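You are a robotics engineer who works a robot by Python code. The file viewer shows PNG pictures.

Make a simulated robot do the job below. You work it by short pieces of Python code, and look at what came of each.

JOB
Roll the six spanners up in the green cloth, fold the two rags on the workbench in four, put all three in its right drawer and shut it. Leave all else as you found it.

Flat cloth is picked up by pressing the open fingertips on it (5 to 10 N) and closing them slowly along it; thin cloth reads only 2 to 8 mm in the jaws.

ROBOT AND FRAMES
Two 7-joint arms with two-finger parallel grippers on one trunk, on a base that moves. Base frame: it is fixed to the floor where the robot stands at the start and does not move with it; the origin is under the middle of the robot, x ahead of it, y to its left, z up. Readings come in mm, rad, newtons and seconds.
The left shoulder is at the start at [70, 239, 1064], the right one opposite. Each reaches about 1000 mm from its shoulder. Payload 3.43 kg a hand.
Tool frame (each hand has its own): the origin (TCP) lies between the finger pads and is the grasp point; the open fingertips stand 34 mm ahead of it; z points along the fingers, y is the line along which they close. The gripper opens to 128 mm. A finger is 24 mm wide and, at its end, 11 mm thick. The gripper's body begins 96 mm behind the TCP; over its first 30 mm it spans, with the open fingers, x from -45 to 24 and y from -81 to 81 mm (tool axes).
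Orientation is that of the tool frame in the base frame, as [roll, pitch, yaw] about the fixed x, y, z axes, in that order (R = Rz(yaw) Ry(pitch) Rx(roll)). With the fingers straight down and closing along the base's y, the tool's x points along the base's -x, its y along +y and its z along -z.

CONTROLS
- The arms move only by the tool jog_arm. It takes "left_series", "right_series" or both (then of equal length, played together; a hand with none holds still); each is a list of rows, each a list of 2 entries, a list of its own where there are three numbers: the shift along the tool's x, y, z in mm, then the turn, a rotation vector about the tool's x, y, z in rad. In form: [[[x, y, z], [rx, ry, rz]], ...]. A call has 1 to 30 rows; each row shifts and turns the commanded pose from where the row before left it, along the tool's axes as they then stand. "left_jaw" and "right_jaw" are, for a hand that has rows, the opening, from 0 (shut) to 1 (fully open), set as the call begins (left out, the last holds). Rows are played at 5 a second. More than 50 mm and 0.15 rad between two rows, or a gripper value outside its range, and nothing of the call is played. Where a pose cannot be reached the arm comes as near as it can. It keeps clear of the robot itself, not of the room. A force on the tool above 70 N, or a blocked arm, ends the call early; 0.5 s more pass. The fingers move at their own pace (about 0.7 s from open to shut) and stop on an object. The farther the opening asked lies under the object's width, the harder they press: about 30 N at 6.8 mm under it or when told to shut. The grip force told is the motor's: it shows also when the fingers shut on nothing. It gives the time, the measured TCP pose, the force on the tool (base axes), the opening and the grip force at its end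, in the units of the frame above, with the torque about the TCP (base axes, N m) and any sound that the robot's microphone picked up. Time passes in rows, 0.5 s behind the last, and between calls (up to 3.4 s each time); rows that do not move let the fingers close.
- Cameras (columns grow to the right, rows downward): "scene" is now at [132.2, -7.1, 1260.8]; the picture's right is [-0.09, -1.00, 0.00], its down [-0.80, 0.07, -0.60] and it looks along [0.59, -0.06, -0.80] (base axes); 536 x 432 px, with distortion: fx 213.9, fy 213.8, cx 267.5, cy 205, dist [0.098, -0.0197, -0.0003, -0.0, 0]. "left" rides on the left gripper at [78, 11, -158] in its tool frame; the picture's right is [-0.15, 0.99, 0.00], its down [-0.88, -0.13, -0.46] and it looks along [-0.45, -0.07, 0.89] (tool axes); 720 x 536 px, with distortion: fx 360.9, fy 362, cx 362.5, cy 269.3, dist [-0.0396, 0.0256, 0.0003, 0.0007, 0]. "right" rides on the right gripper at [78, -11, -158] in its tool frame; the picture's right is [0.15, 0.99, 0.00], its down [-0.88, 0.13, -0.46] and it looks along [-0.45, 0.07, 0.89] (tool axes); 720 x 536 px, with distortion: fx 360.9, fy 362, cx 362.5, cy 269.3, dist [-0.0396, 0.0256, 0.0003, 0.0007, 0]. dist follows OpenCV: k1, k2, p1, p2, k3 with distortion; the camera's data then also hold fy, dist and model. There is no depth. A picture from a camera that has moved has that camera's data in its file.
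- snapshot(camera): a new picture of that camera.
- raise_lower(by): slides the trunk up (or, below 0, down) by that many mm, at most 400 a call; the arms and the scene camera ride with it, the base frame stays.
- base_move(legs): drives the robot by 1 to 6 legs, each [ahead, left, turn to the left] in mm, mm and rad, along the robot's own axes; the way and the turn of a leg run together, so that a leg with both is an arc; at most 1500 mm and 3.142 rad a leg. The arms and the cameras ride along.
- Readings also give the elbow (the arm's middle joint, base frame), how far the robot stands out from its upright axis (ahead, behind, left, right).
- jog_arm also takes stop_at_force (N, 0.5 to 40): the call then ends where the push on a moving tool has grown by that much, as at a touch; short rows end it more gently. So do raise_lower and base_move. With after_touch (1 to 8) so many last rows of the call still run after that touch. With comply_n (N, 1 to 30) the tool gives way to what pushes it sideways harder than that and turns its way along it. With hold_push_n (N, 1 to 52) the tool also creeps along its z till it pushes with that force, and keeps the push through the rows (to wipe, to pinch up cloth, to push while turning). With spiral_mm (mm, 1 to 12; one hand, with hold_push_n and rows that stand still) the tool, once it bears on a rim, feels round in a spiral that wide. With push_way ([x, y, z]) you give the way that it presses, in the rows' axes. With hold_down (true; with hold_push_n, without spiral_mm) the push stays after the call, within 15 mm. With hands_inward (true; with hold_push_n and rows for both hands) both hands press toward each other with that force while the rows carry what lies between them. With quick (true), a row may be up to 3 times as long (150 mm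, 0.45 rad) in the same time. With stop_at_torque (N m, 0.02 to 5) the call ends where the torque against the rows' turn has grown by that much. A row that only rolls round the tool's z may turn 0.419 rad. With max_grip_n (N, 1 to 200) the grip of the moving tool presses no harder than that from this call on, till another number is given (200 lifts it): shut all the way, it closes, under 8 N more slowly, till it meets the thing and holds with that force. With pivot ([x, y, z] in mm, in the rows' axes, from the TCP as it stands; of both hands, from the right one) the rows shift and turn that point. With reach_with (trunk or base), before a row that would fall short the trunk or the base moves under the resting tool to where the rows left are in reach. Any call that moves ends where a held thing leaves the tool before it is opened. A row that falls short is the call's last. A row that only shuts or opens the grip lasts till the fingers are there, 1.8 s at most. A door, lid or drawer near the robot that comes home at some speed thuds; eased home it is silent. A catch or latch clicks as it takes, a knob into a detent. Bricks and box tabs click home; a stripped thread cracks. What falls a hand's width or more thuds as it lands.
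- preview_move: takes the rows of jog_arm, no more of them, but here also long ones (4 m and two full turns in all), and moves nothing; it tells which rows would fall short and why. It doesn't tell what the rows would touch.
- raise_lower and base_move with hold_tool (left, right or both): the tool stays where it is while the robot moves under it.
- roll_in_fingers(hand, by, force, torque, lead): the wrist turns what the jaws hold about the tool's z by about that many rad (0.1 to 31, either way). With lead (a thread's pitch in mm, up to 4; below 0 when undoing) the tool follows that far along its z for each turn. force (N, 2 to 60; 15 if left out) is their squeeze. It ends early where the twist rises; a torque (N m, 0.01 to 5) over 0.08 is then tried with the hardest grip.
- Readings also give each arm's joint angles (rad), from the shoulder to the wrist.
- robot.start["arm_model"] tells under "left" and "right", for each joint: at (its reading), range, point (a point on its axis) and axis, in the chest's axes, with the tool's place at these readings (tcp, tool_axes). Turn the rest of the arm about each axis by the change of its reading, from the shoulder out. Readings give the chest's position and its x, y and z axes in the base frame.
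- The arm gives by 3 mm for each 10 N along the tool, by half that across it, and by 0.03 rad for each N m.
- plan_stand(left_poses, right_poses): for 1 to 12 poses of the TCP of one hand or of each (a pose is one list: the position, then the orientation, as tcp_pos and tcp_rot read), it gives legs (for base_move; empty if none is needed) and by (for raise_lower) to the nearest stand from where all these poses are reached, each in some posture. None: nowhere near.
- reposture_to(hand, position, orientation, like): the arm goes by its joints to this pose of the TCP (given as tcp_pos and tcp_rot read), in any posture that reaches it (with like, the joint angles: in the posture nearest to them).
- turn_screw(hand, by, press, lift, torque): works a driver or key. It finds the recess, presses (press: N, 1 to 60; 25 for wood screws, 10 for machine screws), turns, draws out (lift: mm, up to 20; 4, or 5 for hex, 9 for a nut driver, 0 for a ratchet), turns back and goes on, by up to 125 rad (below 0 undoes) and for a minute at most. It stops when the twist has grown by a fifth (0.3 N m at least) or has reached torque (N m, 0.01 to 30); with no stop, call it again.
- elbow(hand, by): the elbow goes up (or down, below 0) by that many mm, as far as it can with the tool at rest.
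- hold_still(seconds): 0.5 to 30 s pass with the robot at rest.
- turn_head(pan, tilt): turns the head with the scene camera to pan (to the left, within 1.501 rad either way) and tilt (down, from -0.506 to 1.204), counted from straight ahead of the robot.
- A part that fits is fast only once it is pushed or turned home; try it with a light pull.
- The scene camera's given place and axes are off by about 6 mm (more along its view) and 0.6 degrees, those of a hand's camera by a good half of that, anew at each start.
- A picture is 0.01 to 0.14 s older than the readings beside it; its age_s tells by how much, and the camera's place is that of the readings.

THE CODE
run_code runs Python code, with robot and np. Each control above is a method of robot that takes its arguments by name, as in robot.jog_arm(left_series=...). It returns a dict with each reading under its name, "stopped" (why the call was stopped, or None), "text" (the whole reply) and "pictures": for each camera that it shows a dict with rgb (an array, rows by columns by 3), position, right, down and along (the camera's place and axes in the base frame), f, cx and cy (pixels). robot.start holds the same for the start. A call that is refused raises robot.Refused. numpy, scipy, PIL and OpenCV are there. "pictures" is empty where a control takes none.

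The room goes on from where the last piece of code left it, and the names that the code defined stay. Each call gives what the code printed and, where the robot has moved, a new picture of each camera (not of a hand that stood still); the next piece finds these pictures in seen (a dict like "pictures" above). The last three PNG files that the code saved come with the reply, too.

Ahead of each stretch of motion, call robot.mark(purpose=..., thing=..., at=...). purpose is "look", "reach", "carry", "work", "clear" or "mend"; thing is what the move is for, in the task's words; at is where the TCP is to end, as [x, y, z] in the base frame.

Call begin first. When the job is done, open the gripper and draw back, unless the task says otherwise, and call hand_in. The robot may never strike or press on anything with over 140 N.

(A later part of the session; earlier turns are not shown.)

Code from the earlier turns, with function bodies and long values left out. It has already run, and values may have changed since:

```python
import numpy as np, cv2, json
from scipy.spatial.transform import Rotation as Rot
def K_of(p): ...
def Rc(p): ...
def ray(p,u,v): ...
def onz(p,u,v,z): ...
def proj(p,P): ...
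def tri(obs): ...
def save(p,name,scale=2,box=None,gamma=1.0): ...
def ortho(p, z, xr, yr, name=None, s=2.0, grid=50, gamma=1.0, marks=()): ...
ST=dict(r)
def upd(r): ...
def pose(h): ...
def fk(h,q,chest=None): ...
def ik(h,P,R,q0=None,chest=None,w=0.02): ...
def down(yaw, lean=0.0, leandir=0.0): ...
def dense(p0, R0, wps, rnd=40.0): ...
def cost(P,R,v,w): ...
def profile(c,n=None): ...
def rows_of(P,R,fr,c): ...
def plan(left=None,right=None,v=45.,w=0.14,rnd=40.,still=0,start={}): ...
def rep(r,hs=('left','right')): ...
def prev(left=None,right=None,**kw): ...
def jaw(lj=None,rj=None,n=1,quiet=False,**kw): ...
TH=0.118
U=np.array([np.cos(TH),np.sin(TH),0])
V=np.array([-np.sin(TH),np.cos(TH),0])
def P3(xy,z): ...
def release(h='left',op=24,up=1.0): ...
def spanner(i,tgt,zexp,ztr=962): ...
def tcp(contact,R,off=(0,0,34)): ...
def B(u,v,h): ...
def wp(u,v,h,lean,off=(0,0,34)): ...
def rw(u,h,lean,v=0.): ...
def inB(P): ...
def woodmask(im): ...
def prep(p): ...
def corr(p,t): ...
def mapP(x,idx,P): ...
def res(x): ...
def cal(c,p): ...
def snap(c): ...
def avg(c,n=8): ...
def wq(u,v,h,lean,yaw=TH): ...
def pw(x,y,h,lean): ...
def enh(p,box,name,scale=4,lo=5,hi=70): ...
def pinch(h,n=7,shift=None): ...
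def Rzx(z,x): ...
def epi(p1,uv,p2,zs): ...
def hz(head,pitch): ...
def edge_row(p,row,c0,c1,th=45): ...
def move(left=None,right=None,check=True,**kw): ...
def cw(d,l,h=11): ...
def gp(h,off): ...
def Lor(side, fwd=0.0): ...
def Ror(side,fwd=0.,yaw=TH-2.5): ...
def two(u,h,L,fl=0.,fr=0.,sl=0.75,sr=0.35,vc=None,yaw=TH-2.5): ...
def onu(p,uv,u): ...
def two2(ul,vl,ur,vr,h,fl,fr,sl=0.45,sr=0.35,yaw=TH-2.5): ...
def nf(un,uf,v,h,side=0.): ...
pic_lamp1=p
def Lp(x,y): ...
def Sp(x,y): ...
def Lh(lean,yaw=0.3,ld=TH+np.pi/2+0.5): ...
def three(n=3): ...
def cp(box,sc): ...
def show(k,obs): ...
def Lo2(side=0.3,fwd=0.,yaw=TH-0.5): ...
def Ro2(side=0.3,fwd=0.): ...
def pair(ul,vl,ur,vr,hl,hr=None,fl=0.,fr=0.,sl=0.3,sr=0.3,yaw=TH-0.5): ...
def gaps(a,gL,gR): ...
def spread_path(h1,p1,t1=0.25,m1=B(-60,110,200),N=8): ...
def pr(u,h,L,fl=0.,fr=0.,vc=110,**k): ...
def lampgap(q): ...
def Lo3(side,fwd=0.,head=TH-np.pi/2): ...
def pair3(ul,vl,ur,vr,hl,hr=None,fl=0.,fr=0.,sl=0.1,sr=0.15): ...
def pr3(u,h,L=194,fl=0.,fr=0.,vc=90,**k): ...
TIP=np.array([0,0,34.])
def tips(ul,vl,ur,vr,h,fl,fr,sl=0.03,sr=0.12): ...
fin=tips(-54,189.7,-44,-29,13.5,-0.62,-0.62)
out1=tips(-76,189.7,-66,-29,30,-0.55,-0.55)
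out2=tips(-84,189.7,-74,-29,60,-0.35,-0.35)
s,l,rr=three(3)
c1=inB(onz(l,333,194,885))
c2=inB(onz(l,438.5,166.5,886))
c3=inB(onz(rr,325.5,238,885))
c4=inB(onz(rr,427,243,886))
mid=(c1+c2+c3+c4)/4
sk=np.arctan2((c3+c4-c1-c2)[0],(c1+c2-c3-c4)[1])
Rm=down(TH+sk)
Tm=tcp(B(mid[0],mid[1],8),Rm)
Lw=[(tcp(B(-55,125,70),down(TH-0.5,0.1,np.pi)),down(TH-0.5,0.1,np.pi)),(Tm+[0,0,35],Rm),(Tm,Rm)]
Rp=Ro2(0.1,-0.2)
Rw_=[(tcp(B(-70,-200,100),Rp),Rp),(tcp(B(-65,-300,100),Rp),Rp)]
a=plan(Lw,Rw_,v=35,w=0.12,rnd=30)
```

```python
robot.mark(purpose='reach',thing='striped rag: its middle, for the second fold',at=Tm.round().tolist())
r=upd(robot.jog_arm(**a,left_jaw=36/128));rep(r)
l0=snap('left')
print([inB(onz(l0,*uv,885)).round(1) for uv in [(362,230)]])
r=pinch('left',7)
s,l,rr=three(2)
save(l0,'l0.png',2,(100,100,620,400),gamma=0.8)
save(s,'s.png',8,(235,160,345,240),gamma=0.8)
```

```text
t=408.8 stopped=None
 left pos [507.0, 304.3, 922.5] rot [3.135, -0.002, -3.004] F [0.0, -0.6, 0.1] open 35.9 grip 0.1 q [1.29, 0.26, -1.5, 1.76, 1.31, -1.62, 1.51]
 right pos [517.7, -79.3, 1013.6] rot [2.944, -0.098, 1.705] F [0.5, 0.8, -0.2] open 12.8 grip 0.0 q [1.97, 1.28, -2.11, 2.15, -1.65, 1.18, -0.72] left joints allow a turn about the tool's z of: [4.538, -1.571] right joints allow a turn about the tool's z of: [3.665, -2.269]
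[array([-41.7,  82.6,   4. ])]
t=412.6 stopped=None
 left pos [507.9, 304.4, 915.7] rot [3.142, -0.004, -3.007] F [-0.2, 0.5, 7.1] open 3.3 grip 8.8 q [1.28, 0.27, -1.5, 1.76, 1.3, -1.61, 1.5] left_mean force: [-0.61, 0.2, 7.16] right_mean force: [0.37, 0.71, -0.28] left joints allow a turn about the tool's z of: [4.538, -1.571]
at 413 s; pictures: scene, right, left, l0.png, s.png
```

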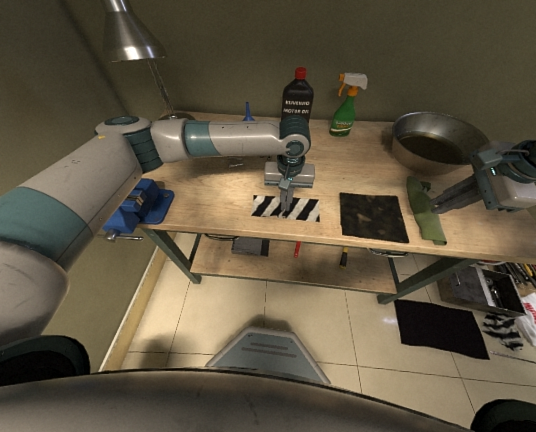

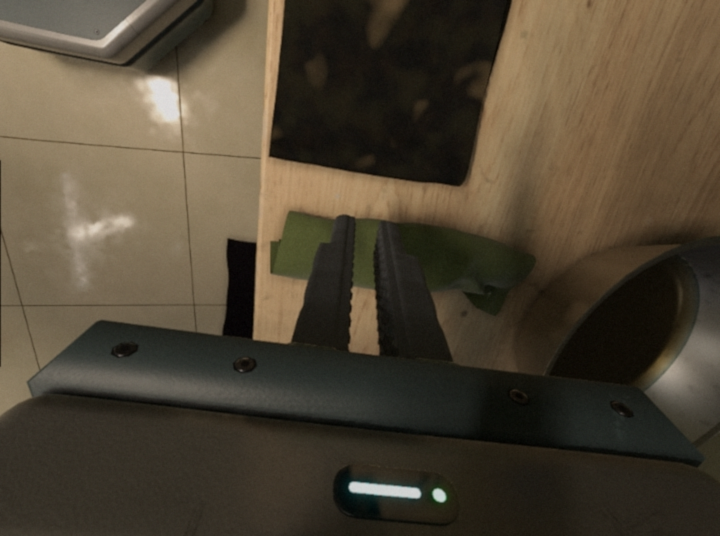

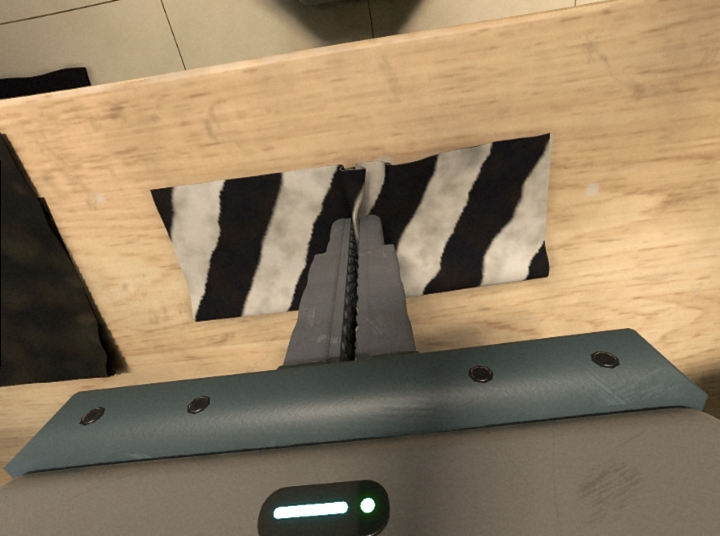

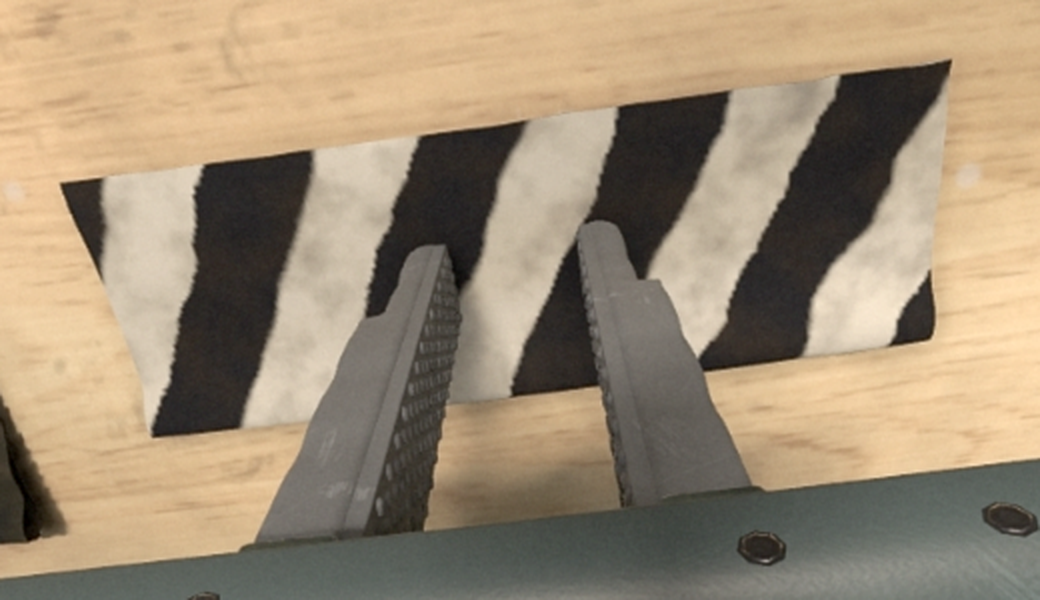

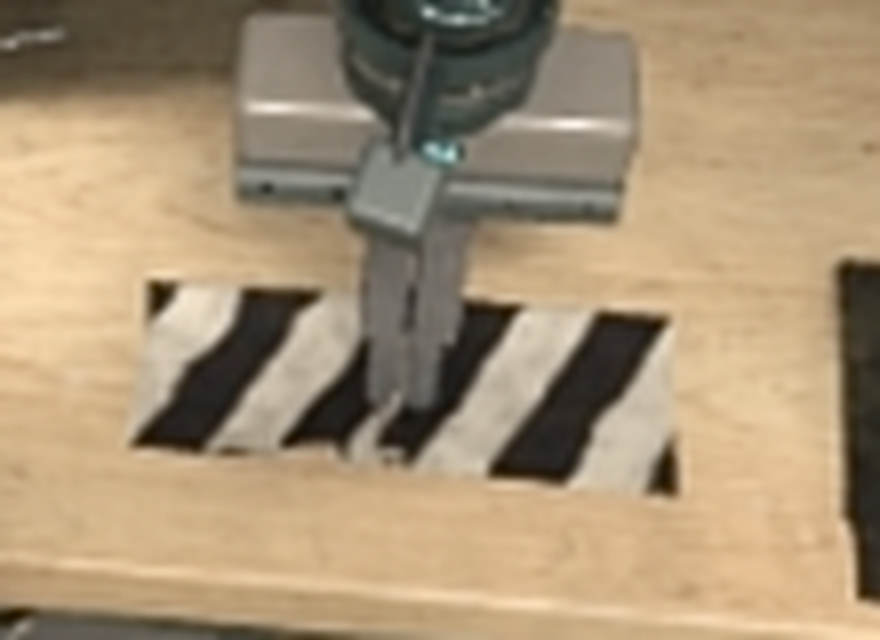

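```python
print([inB(onz(l,*uv,885)).round(1) for uv in [(550,133),(549,276),(150,190),(196,321)]])
PL,RL=pose('left');g=inB(PL+RL.apply(TIP));print(g)
def one(u,v,h,side=0.,yaw=TH+sk):
    R=Rot.from_rotvec(U*side)*down(yaw);return (tcp(B(u,v,h),R),R)
robot.mark(purpose='work',thing='striped rag: second fold',at=one(g[0],-25,9,0.3)[0].round().tolist())
r=move(left=[one(g[0],g[1],122)],lj=0,v=20,max_grip_n=200)
s,l,rr=three(2)
save(s,'s.png',8,(235,140,345,240),gamma=0.8)
save(l,'l.png',4,(260,100,460,300),gamma=0.8)
```

```text
[array([-82.6, 182.5,   4. ]), array([ -0.1, 190.3,   4. ]), array([-81. , -27.2,   4. ]), array([  4.1, -31.1,   4. ])]
[-37.09  78.34   0.7 ]
t=415.0 stopped=None
 left pos [507.3, 304.3, 1034.3] rot [3.14, 0.0, -3.007] F [-0.1, -1.1, -0.1] open 3.3 grip 8.8 q [1.43, 0.26, -1.38, 1.81, 1.47, -1.76, 1.55] left joints allow a turn about the tool's z of: [4.538, -1.396]
at 415 s; pictures: scene, left, s.png, l.png
```

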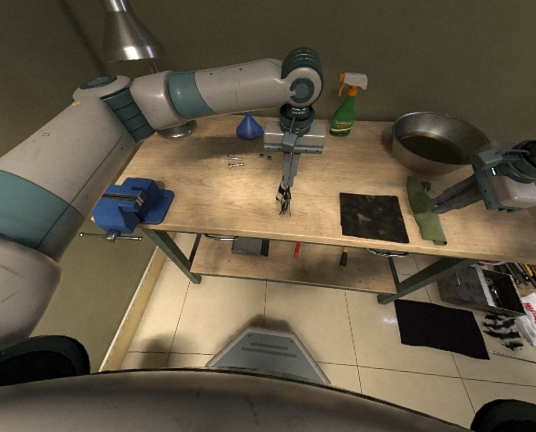

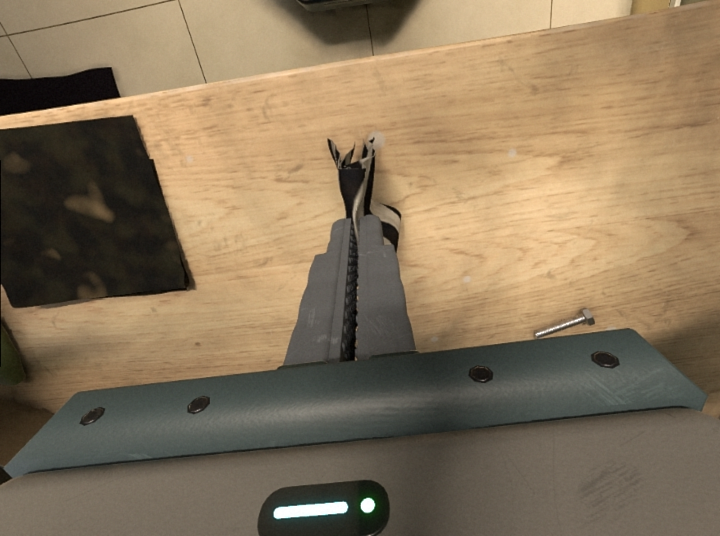

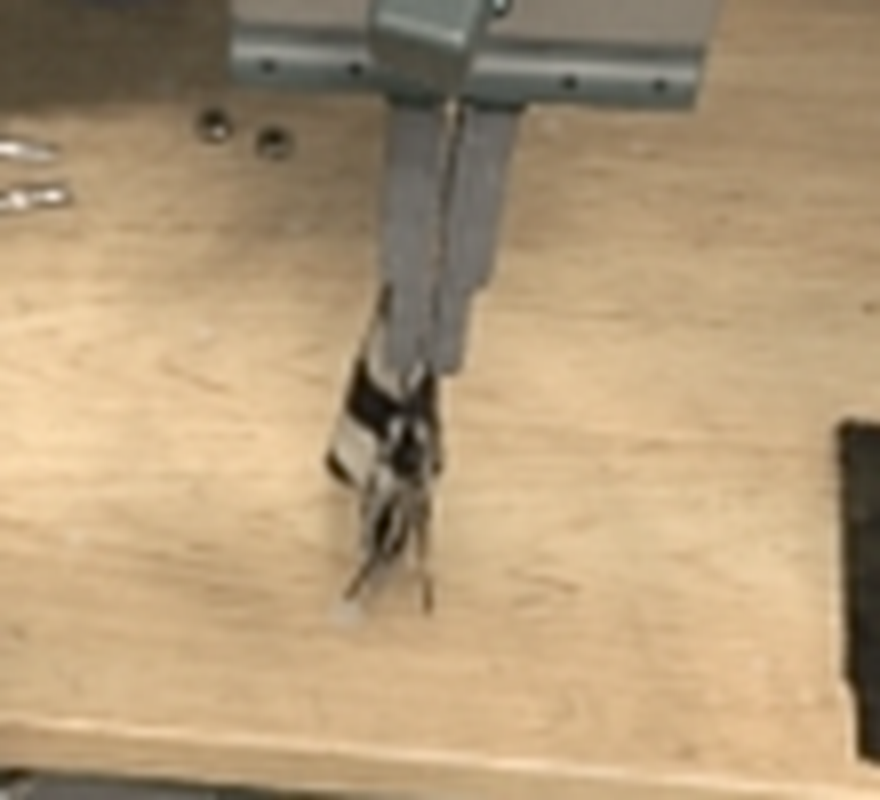

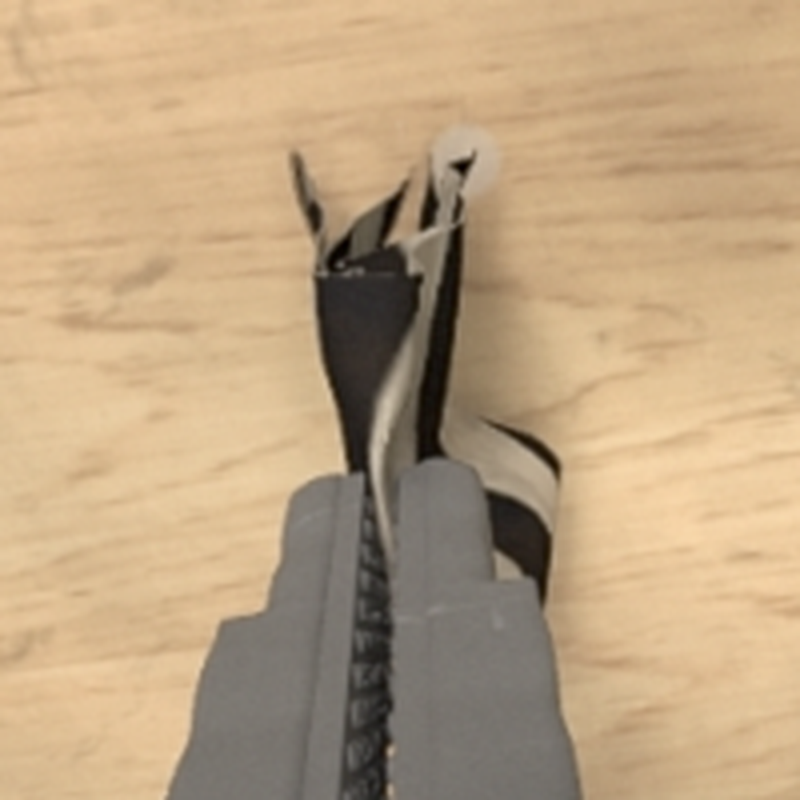

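```python
u0=g[0]
seq=[one(u0,62,103,0.03),one(u0,15,52,0.17),one(u0,-28,16,0.3),one(u0,-42,9,0.32)]
r=move(left=seq,v=16,w=0.08,rnd=12)
s,l,rr=three(2)
save(s,'s.png',8,(260,160,370,250),gamma=0.8)
save(l,'l.png',3,(260,80,600,380),gamma=0.8)
```

```text
t=419.9 stopped=None
 left pos [524.0, 174.7, 922.3] rot [2.819, 0.007, -3.005] F [-0.4, 0.8, 0.4] open 3.3 grip 8.7 q [1.4, -0.22, -1.67, 1.24, 1.4, -1.78, 1.5] left joints allow a turn about the tool's z of: [4.363, -1.571]
at 420 s; pictures: scene, left, s.png, l.png
```

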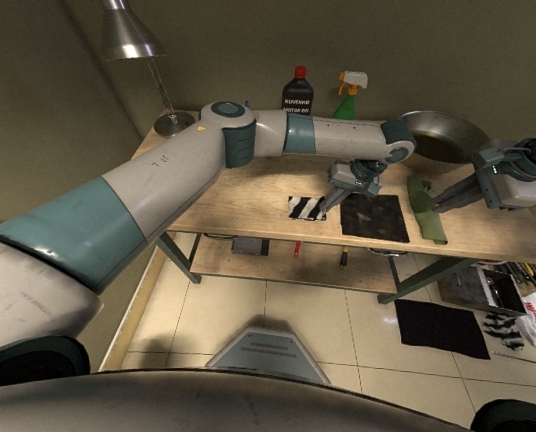

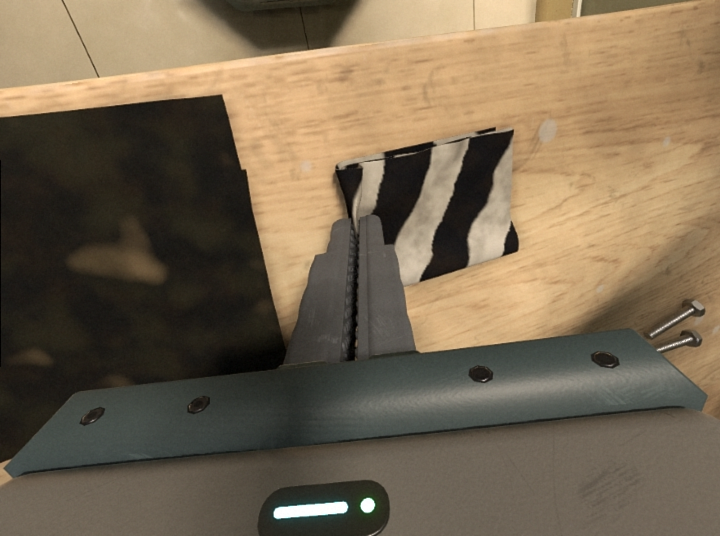

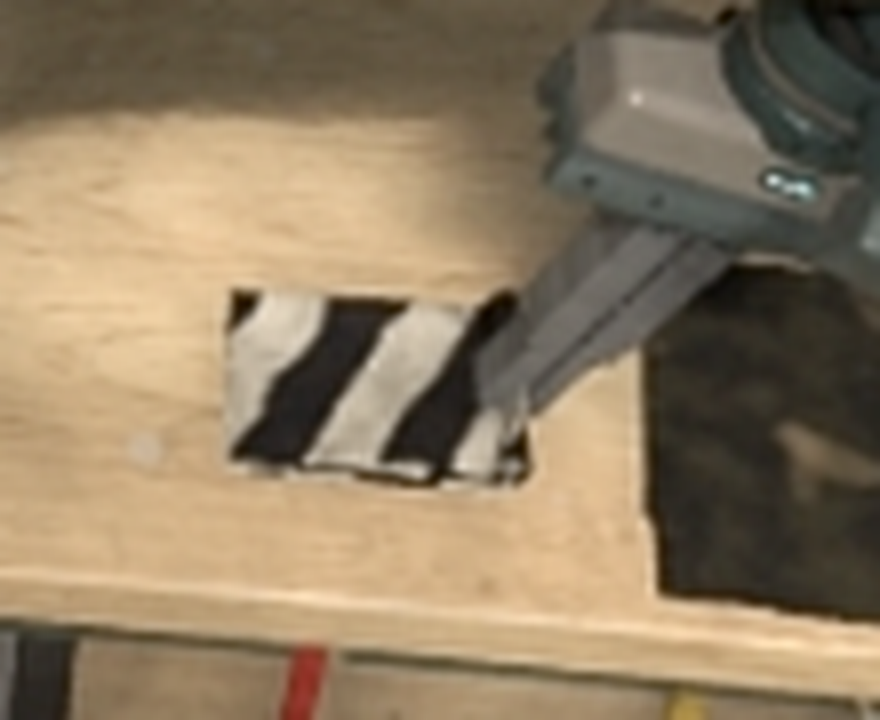

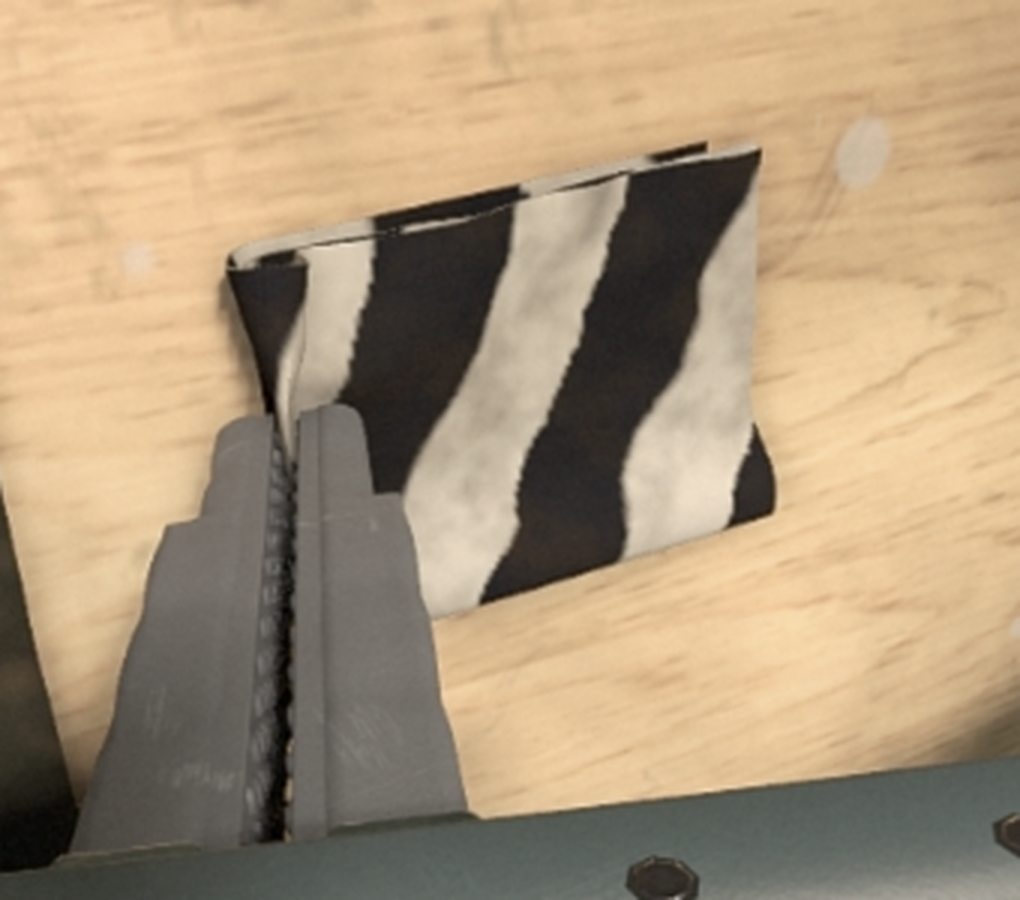

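```python
seq=[one(u0,-46,11,0.32),one(u0,-57,28,0.3),one(u0-10,-50,100,0.1)]
robot.mark(purpose='clear',thing='striped rag',at=seq[-1][0].round().tolist())
jaw(lj=15,n=1,quiet=True)
r=move(left=seq,v=16,w=0.08,rnd=10)
s,l,rr=three(8)
pic_h1=s
enh(s,(310,220,470,310),'s.png',8,5,200)
save(l,'l.png',2,None,gamma=0.7)
```

```text
t=427.1 stopped=None
 left pos [512.7, 172.3, 1014.4] rot [3.04, 0.005, -3.007] F [0.0, -0.2, 0.2] open 15.2 grip 0.0 q [1.48, -0.09, -1.5, 1.49, 1.47, -1.74, 1.59] left joints allow a turn about the tool's z of: [4.538, -1.396]
at 427 s; pictures: scene, left, s.png, l.png
```

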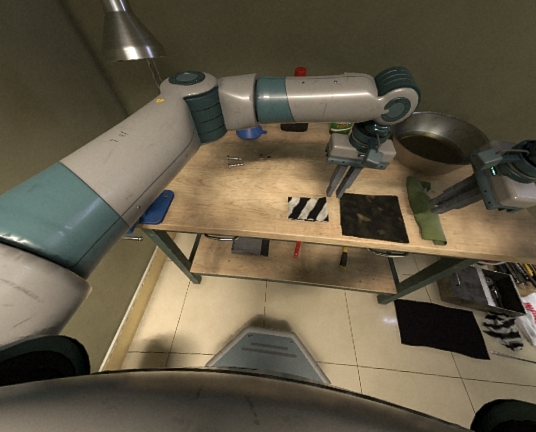

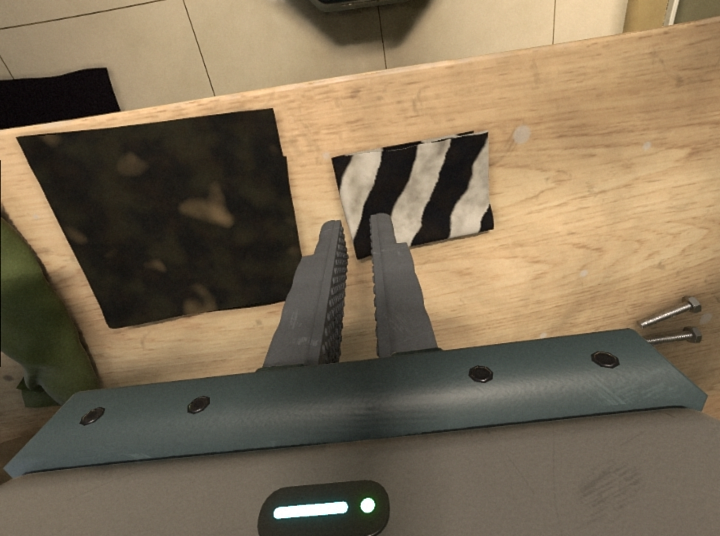

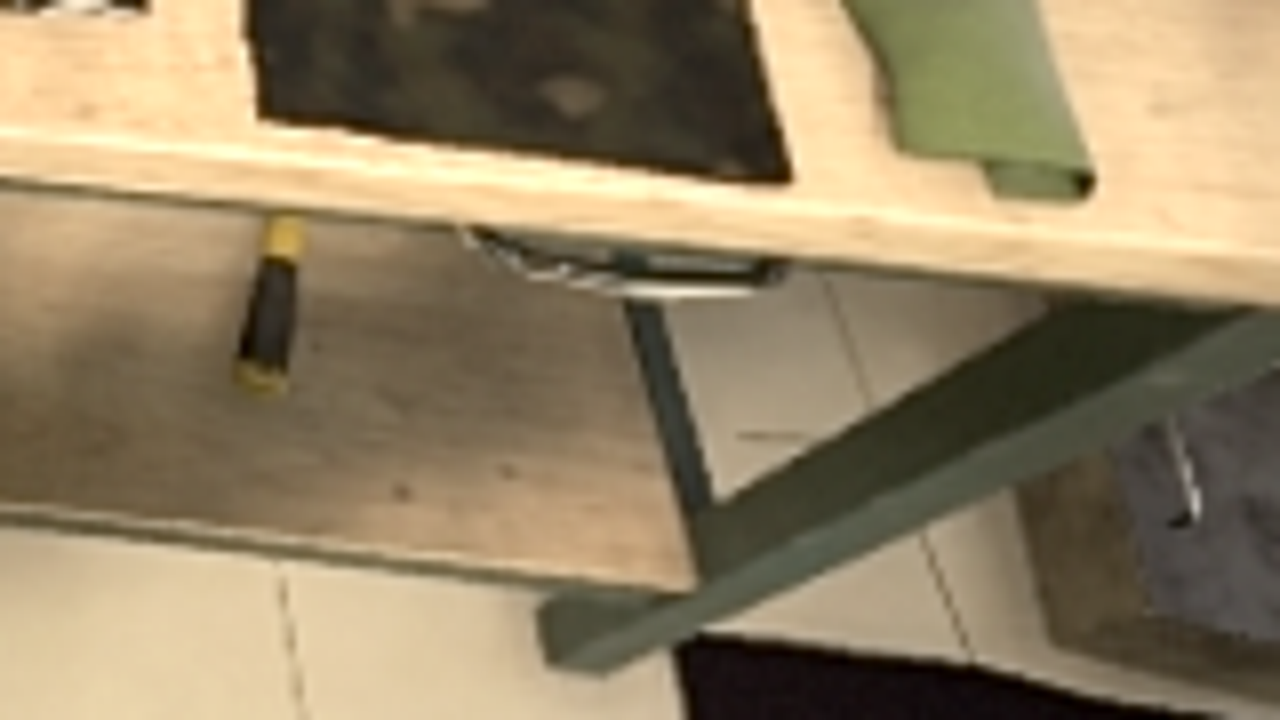

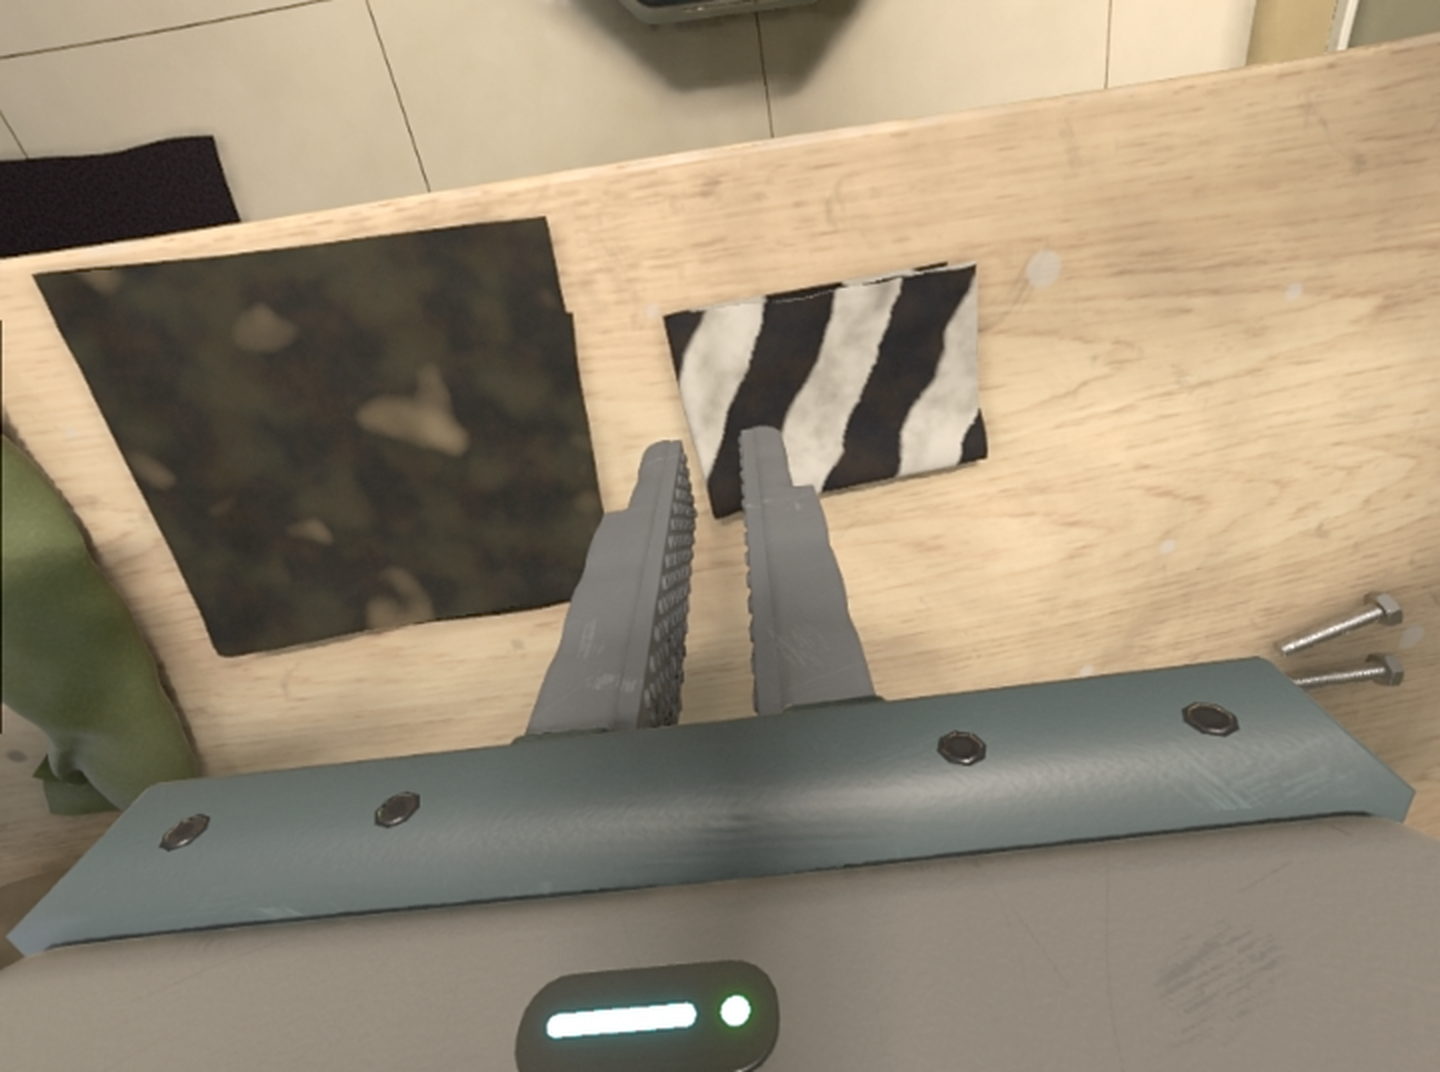

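```python
p0=cal('scene',robot.start['pictures']['scene'])
print(p0['position'],pic_lamp1['position'],pic_h1['position'])
for nm,p in(('a.png',p0),('b.png',pic_lamp1)):
    c=proj(p,B(-140,-240,-80))[0];print(c)
    box=(int(c[0])-90,int(c[1])-40,int(c[0])+90,int(c[1])+40);print(box)
    enh(p,box,nm,7,5,190)
save(p0,'c.png',2,None,gamma=0.7)
```

```text
[ 139.36  -13.42 1251.07] [ 125.94  107.22 1451.6 ] [ 106.44  271.52 1451.31]
[260.93 214.91]
(170, 174, 350, 254)
[329.23 251.98]
(239, 211, 419, 291)
at 427 s; pictures: a.png, b.png, c.png
```

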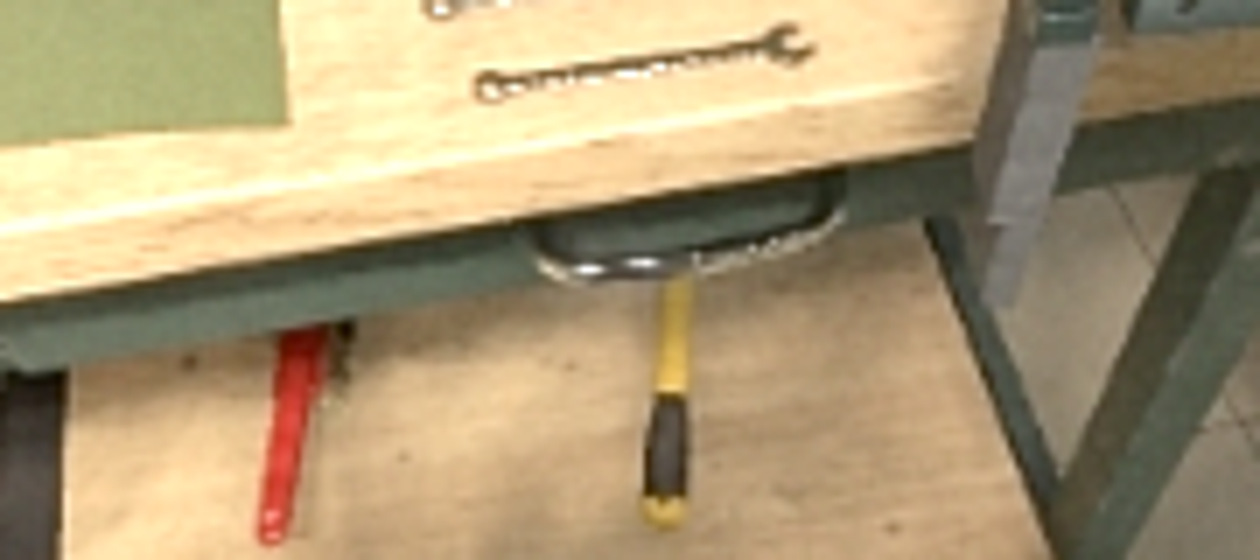

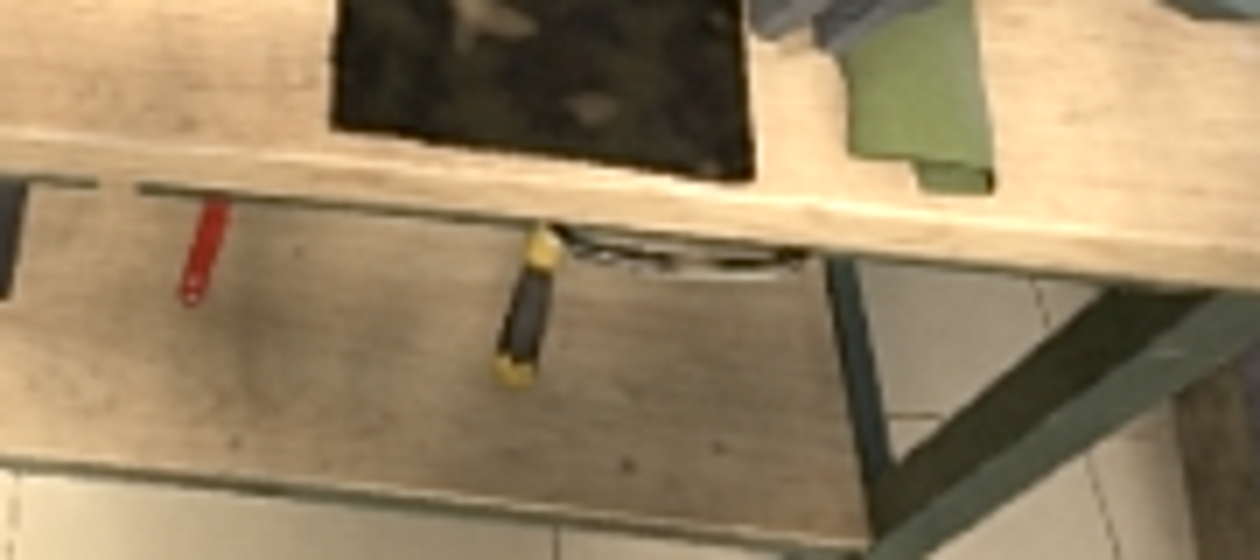

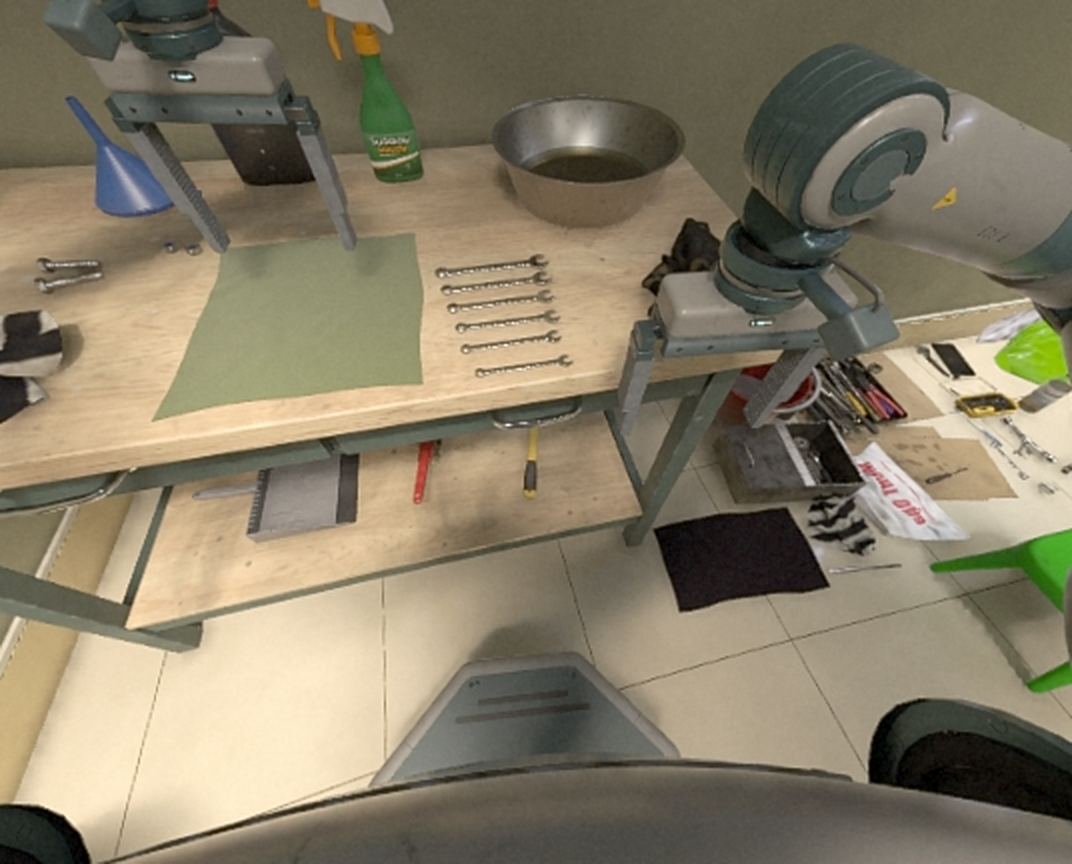

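```python
fa=cp((170,174),7);fb=cp((239,211),7);fc=cp((310,220),8)
def uh(obs):
    A=[];b=[]
    for p,x,y in obs:
        d=ray(p,x,y);c=inB(p['position']);du,dh=d@U,d[2];n=np.array([-dh,du])/np.hypot(du,dh);A.append(n);b.append(n@c[[0,2]])
    sol=np.linalg.lstsq(np.array(A),np.array(b),rcond=None)[0]
    vs=[round(inB(p['position'])[1]+(sol[1]-inB(p['position'])[2])/ray(p,x,y)[2]*(ray(p,x,y)@V)) for p,x,y in obs]
    return sol.round(1),(np.array(A)@sol-b).round(1),vs
print('handle',uh([(p0,*fa(710,260)),(pic_lamp1,*fb(685,268)),(pic_h1,*fc(640,284))]))
print('top edge',uh([(p0,*fa(500,160)),(pic_lamp1,*fb(500,172)),(pic_h1,*fc(500,182))]))
print('slab bottom',uh([(p0,*fa(450,229)),(pic_lamp1,*fb(400,205)),(pic_h1,*fc(380,213))]))
print('drawer bottom',uh([(p0,*fa(450,297)),(pic_lamp1,*fb(400,214)),(pic_h1,*fc(380,222))]))
print('drawer left',tri([(p0,*fa(25,372)),(pic_lamp1,*fb(138,192))]), inB(tri([(p0,*fa(25,372)),(pic_lamp1,*fb(138,192))])[0]))
for x,y in[(535,245),(845,195)]: print(inB(onz(p0,*fa(x,y),790)))
```

```text
handle (array([-114.8, -105.5]), array([ 0. , -0.5,  0.5]), [-272, -271, -271])
top edge (array([-122.2,  -16.8]), array([ 0. , -1.2,  1.2]), [-198, -170, -183])
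slab bottom (array([-129.3,  -40.5]), array([ 0. ,  0.1, -0.1]), [-177, -129, -148])
drawer bottom (array([ -71. , -165.1]), array([ 0. ,  0.5, -0.5]), [-169, -141, -197])
drawer left (array([476.56, 221.95, 723.07]), [0.47058646801100873, 0.470586468010982]) [ -77.79    0.17 -157.93]
[-104.89 -206.    -91.  ]
[-104.82 -327.38  -91.  ]
at 427 s; pictures: none, as the robot has not moved
```

```python
print(inB(np.array(list(ST['robot x, y, heading'][:2])+[881.])),ST['chest position'])
def Rh(pitch): return Ro2(0.,-(np.pi/2-pitch))
ch0=np.array(ST['chest position'],float)
for back,right in[(150,230),(200,230),(250,230),(200,170),(200,300)]:
    ch=ch0-U*back-V*right;print('--',back,right)
    q=np.array([1.3,0.7,-1.9,2.0,-2.4,1.2,0.3])
    for pull in[0,150,300]:
        R=Rh(0.45);T=tcp(B(-117-pull,-268,-102),R,(0,0,16));q,e1,e2=ik('right',T,R,q,ch);print(' pull',pull,q,round(e1),round(e2,2),inB(fk('right',q,ch)[2][3]).round())
    R=down(TH)
    for h,pt in[('right',(5,-340,0)),('right',(-260,-380,-150)),('left',(-40,-50,0)),('left',(-260,-150,-150)),('left',(-80,-265,0))]:
        q0=[1.4,0.3,-1.6,1.6,1.5,-1.5,1.4] if h=='left' else [1.5,0.5,-1.8,1.6,-1.4,1.4,-2.2]
        q,e1,e2=ik(h,tcp(B(*pt),R),R,q0,ch);print(' ',h,pt,q,round(e1),round(e2,2))
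for uv in[(327,265),(340,305),(415,293)]: print(inB(onz(p0,*uv,0)))
```

```text
[-581.84   95.42    0.  ] [-27.0, 254.0, 1265.5]
-- 150 230
 pull 0 [ 1.44  0.12 -2.52  1.88 -2.81  1.56  0.93] 15 0.24 [-240. -411.  301.]
 pull 150 [ 1.29  0.06 -2.52  2.16 -2.81  1.96  1.07] 21 0.26 [-256. -389.  238.]
 pull 300 [ 1.18  0.08 -2.52  2.38 -2.81  1.96  1.11] 42 0.44 [-273. -394.  199.]
  right (5, -340, 0) [ 1.52  0.43 -1.81  1.17 -1.51  1.31 -2.41] 0 0.0
  right (-260, -380, -150) [ 1.23  0.8  -1.9   1.98 -2.06  1.17 -1.83] 0 0.0
  left (-40, -50, 0) [ 1.41  0.35 -1.62  1.33  1.45 -1.44  1.  ] 0 0.0
  left (-260, -150, -150) [ 1.14  0.26 -1.78  1.77  1.09 -1.36  1.61] 0 0.0
  left (-80, -265, 0) [ 1.4  -0.08 -1.63  1.07  1.45 -1.45  1.17] 0 0.0
-- 200 230
 pull 0 [ 1.46  0.12 -2.52  1.75 -2.81  1.41  0.88] 14 0.23 [-288. -415.  312.]
 pull 150 [ 1.34  0.08 -2.52  2.07 -2.81  1.85  1.03] 19 0.25 [-299. -395.  260.]
 pull 300 [ 1.23  0.08 -2.52  2.32 -2.81  1.96  1.1 ] 33 0.37 [-315. -394.  215.]
  right (5, -340, 0) [ 1.49  0.31 -1.8   0.85 -1.46  1.34 -2.61] 0 0.0
  right (-260, -380, -150) [ 1.27  0.75 -1.9   1.84 -1.96  1.13 -1.93] 0 0.0
  left (-40, -50, 0) [ 1.42  0.25 -1.61  1.07  1.48 -1.43  0.83] 0 0.0
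  left (-260, -150, -150) [ 1.18  0.24 -1.77  1.63  1.16 -1.32  1.48] 0 0.0
  left (-80, -265, 0) [ 1.41 -0.18 -1.61  0.77  1.47 -1.44  0.96] 0 0.0
-- 250 230
 pull 0 [ 1.47  0.13 -2.52  1.62 -2.81  1.26  0.84] 12 0.21 [-337. -416.  316.]
 pull 150 [ 1.4   0.1  -2.52  1.98 -2.81  1.7   0.98] 17 0.25 [-343. -404.  284.]
 pull 300 [ 1.26  0.07 -2.52  2.24 -2.81  1.96  1.08] 25 0.3 [-360. -392.  229.]
  right (5, -340, 0) [ 1.43  0.05 -1.7   0.24 -1.48  1.39 -2.95] 3 0.02
  right (-260, -380, -150) [ 1.3   0.68 -1.91  1.67 -1.86  1.1  -2.06] 0 0.0
  left (-40, -50, 0) [ 1.42  0.11 -1.59  0.7   1.5  -1.43  0.6 ] 0 0.0
  left (-260, -150, -150) [ 1.2   0.21 -1.75  1.46  1.22 -1.29  1.34] 0 0.0
  left (-80, -265, 0) [ 1.4  -0.35 -1.58  0.3   1.47 -1.41  0.66] 5 0.03
-- 200 170
 pull 0 [ 1.49  0.24 -2.52  1.79 -2.81  1.36  0.83] 17 0.29 [-293. -403.  322.]
 pull 150 [ 1.36  0.2  -2.52  2.12 -2.81  1.83  1.  ] 25 0.34 [-301. -385.  269.]
 pull 300 [ 1.24  0.2  -2.52  2.36 -2.81  1.96  1.06] 37 0.44 [-319. -389.  220.]
  right (5, -340, 0) [ 1.49  0.39 -1.79  0.86 -1.46  1.33 -2.69] 0 0.0
  right (-260, -380, -150) [ 1.28  0.86 -1.92  1.82 -1.93  1.09 -2.06] 0 0.0
  left (-40, -50, 0) [ 1.42  0.13 -1.61  0.97  1.48 -1.44  0.86] 0 0.0
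  left (-260, -150, -150) [ 1.18  0.1  -1.77  1.51  1.18 -1.32  1.5 ] 0 0.0
  left (-80, -265, 0) [ 1.39 -0.35 -1.57  0.52  1.43 -1.43  0.89] 4 0.03
-- 200 300
 pull 0 [ 1.44  0.   -2.52  1.69 -2.81  1.43  0.92] 9 0.15 [-289. -432.  300.]
 pull 150 [ 1.32 -0.05 -2.52  2.   -2.81  1.86  1.05] 12 0.16 [-303. -410.  253.]
 pull 300 [ 1.21 -0.07 -2.52  2.24 -2.81  1.96  1.12] 29 0.29 [-320. -401.  211.]
  right (5, -340, 0) [ 1.49  0.18 -1.8   0.79 -1.46  1.34 -2.54] 0 0.0
  right (-260, -380, -150) [ 1.26  0.61 -1.89  1.82 -1.97  1.18 -1.81] 0 0.0
  left (-40, -50, 0) [ 1.41  0.38 -1.6   1.14  1.48 -1.43  0.77] 0 0.0
  left (-260, -150, -150) [ 1.18  0.4  -1.77  1.73  1.14 -1.3   1.44] 0 0.0
  left (-80, -265, 0) [ 1.41  0.01 -1.62  1.01  1.46 -1.44  1.01] 0 0.0
[ -36.47 -643.84 -881.  ]
[-252.67 -629.75 -881.  ]
[ -264.86 -1046.03  -881.  ]
at 427 s; pictures: none, as the robot has not moved
```

```python
def Lhd(pitch,head=0.): return Rot.from_euler('z',head)*Lo3(0.,-(np.pi/2-pitch))
for back,right in[(170,400),(200,400),(170,330),(200,330),(230,400)]:
    ch=ch0-U*back-V*right;print('--',back,right)
    q=np.array([1.39,0.54,-1.85,2.36,0.61,-1.59,0.34])
    for pull in[0,150,300]:
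        R=Lhd(0.45,-0.1);T=tcp(B(-117-pull,-268,-102),R,(0,0,16));q,e1,e2=ik('left',T,R,q,ch);pts_=fk('left',q,ch)[2];print(' pull',pull,q,round(e1),round(e2,2),inB(pts_[3]).round(),(inB(pts_[5])-inB(ch)).round())
    R=down(TH)
    for h,pt in[('left',(5,-340,0)),('left',(-260,-400,-150)),('left',(-40,-50,0)),('left',(-260,-150,-150)),('left',(-40,-265,0)),('right',(5,-340,0))]:
        q0=[1.4,0.3,-1.6,1.6,1.5,-1.5,1.4] if h=='left' else [1.5,0.5,-1.8,1.6,-1.4,1.4,-2.2]
        q,e1,e2=ik(h,tcp(B(*pt),R),R,q0,ch);print(' ',h,pt,q,round(e1),round(e2,2))
```

```text
-- 170 400
 pull 0 [ 1.13  0.31 -2.15  1.79 -0.2  -1.45  0.53] 0 0.0 [-307.   35.  194.] [ 401.   63. -377.]
 pull 150 [ 0.98  0.29 -2.23  2.06 -0.35 -1.83  0.5 ] 0 0.0 [-340.   27.  137.] [ 251.   63. -377.]
 pull 300 [ 0.51  0.36 -2.06  2.19 -0.82 -1.96  0.13] 0 0.0 [-488.   55.   20.] [ 101.   63. -377.]
  left (5, -340, 0) [ 1.41 -0.06 -1.6   0.69  1.49 -1.44  0.77] 0 0.0
  left (-260, -400, -150) [ 1.16  0.07 -1.78  1.56  1.15 -1.35  1.58] 0 0.0
  left (-40, -50, 0) [ 1.41  0.61 -1.6   1.32  1.47 -1.42  0.72] 0 0.0
  left (-260, -150, -150) [ 1.16  0.63 -1.78  1.91  1.09 -1.27  1.39] 0 0.0
  left (-40, -265, 0) [ 1.41  0.22 -1.61  1.17  1.46 -1.44  0.96] 0 0.0
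  right (5, -340, 0) [ 1.49  0.07 -1.8   0.85 -1.48  1.34 -2.36] 0 0.0
-- 200 400
 pull 0 [ 1.15  0.31 -2.12  1.72 -0.18 -1.37  0.52] 0 0.0 [-334.   33.  199.] [ 431.   63. -377.]
 pull 150 [ 1.01  0.31 -2.2   2.02 -0.32 -1.75  0.5 ] 0 0.0 [-364.   34.  148.] [ 281.   63. -377.]
 pull 300 [ 0.62  0.35 -2.1   2.17 -0.71 -1.96  0.2 ] 0 0.0 [-481.   50.   40.] [ 131.   63. -377.]
  left (5, -340, 0) [ 1.41 -0.26 -1.58  0.21  1.51 -1.42  0.48] 1 0.01
  left (-260, -400, -150) [ 1.17  0.06 -1.77  1.46  1.19 -1.32  1.5 ] 0 0.0
  left (-40, -50, 0) [ 1.41  0.54 -1.6   1.16  1.49 -1.42  0.64] 0 0.0
  left (-260, -150, -150) [ 1.18  0.61 -1.77  1.82  1.13 -1.25  1.32] 0 0.0
  left (-40, -265, 0) [ 1.42  0.16 -1.61  1.    1.48 -1.44  0.85] 0 0.0
  right (5, -340, 0) [ 1.47 -0.04 -1.79  0.57 -1.44  1.37 -2.54] 0 0.0
-- 170 330
 pull 0 [ 1.13  0.16 -2.13  1.69 -0.12 -1.48  0.52] 0 0.0 [-298.   38.  187.] [ 401.   -7. -377.]
 pull 150 [ 0.99  0.12 -2.21  1.96 -0.24 -1.87  0.52] 0 0.0 [-330.   23.  134.] [ 251.   -7. -377.]
 pull 300 [ 0.46  0.21 -1.98  2.08 -0.79 -1.96  0.06] 0 0.0 [-498.   60.   -1.] [ 101.   -7. -377.]
  left (5, -340, 0) [ 1.41 -0.35 -1.59  0.23  1.5  -1.42  0.59] 1 0.01
  left (-260, -400, -150) [ 1.16 -0.1  -1.78  1.37  1.19 -1.34  1.56] 0 0.0
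  left (-40, -50, 0) [ 1.41  0.5  -1.61  1.31  1.47 -1.42  0.83] 0 0.0
  left (-260, -150, -150) [ 1.16  0.48 -1.78  1.85  1.09 -1.31  1.48] 0 0.0
  left (-40, -265, 0) [ 1.41  0.07 -1.61  1.03  1.46 -1.44  0.98] 0 0.0
  right (5, -340, 0) [ 1.5   0.21 -1.8   0.97 -1.49  1.33 -2.39] 0 0.0
-- 200 330
 pull 0 [ 1.14  0.16 -2.11  1.62 -0.11 -1.4   0.51] 0 0.0 [-325.   37.  192.] [ 431.   -7. -377.]
 pull 150 [ 1.02  0.14 -2.18  1.92 -0.22 -1.79  0.52] 0 0.0 [-353.   30.  144.] [ 281.   -7. -377.]
 pull 300 [ 0.56  0.2  -2.01  2.06 -0.69 -1.96  0.13] 0 0.0 [-492.   57.   18.] [ 131.   -7. -377.]
  left (5, -340, 0) [ 1.41 -0.35 -1.58  0.19  1.49 -1.36  0.55] 13 0.07
  left (-260, -400, -150) [ 1.17 -0.11 -1.77  1.27  1.22 -1.32  1.48] 0 0.0
  left (-40, -50, 0) [ 1.41  0.43 -1.6   1.15  1.48 -1.42  0.73] 0 0.0
  left (-260, -150, -150) [ 1.18  0.46 -1.77  1.76  1.14 -1.29  1.41] 0 0.0
  left (-40, -265, 0) [ 1.41 -0.   -1.61  0.83  1.48 -1.44  0.85] 0 0.0
  right (5, -340, 0) [ 1.48  0.12 -1.8   0.75 -1.46  1.35 -2.53] 0 0.0
-- 230 400
 pull 0 [ 1.16  0.3  -2.1   1.64 -0.16 -1.28  0.51] 0 0.0 [-360.   30.  204.] [ 461.   63. -377.]
 pull 150 [ 1.04  0.32 -2.17  1.97 -0.3  -1.67  0.5 ] 0 0.0 [-388.   39.  159.] [ 311.   63. -377.]
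 pull 300 [ 0.73  0.33 -2.15  2.16 -0.6  -1.96  0.3 ] 0 0.0 [-472.   41.   66.] [ 161.   63. -377.]
  left (5, -340, 0) [ 1.41 -0.26 -1.57  0.18  1.5  -1.35  0.45] 13 0.07
  left (-260, -400, -150) [ 1.19  0.04 -1.76  1.36  1.23 -1.3   1.41] 0 0.0
  left (-40, -50, 0) [ 1.41  0.46 -1.59  0.98  1.5  -1.42  0.53] 0 0.0
  left (-260, -150, -150) [ 1.19  0.58 -1.76  1.73  1.18 -1.24  1.24] 0 0.0
  left (-40, -265, 0) [ 1.42  0.08 -1.6   0.78  1.49 -1.43  0.72] 0 0.0
  right (5, -340, 0) [ 1.43 -0.2  -1.79  0.18 -1.41  1.37 -2.77] 6 0.03
at 427 s; pictures: none, as the robot has not moved
```

```python
robot.mark(purpose='reach',thing='right drawer handle',at=B(-133,-268,-95).round().tolist())
r=upd(robot.base_move(legs=[[-215,-425,0]]));rep(r);print(r['robot x, y, heading'],r['stands out'],inB(np.array(list(r['robot x, y, heading'][:2])+[881.])))
s,l,rr=three(6);pic_h2=s
enh(s,(150,130,400,260),'s.png',5,5,200)
```

```text
t=430.4 stopped=None
 left pos [345.1, -272.3, 1014.7] rot [3.04, 0.005, -3.0] F [0.5, -0.3, 0.4] open 15.2 grip 0.1 q [1.48, -0.09, -1.5, 1.48, 1.47, -1.74, 1.59]
 right pos [352.1, -523.7, 1013.5] rot [2.944, -0.099, 1.71] F [0.2, 0.7, -0.1] open 12.8 grip 0.1 q [1.97, 1.28, -2.11, 2.15, -1.65, 1.18, -0.71]
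[-200.7, -191.2, 0.119] [590.0, 300.0, 300.0, 730.0] [-798.98 -330.38    0.  ]
at 430 s; pictures: scene, right, left, s.png
```

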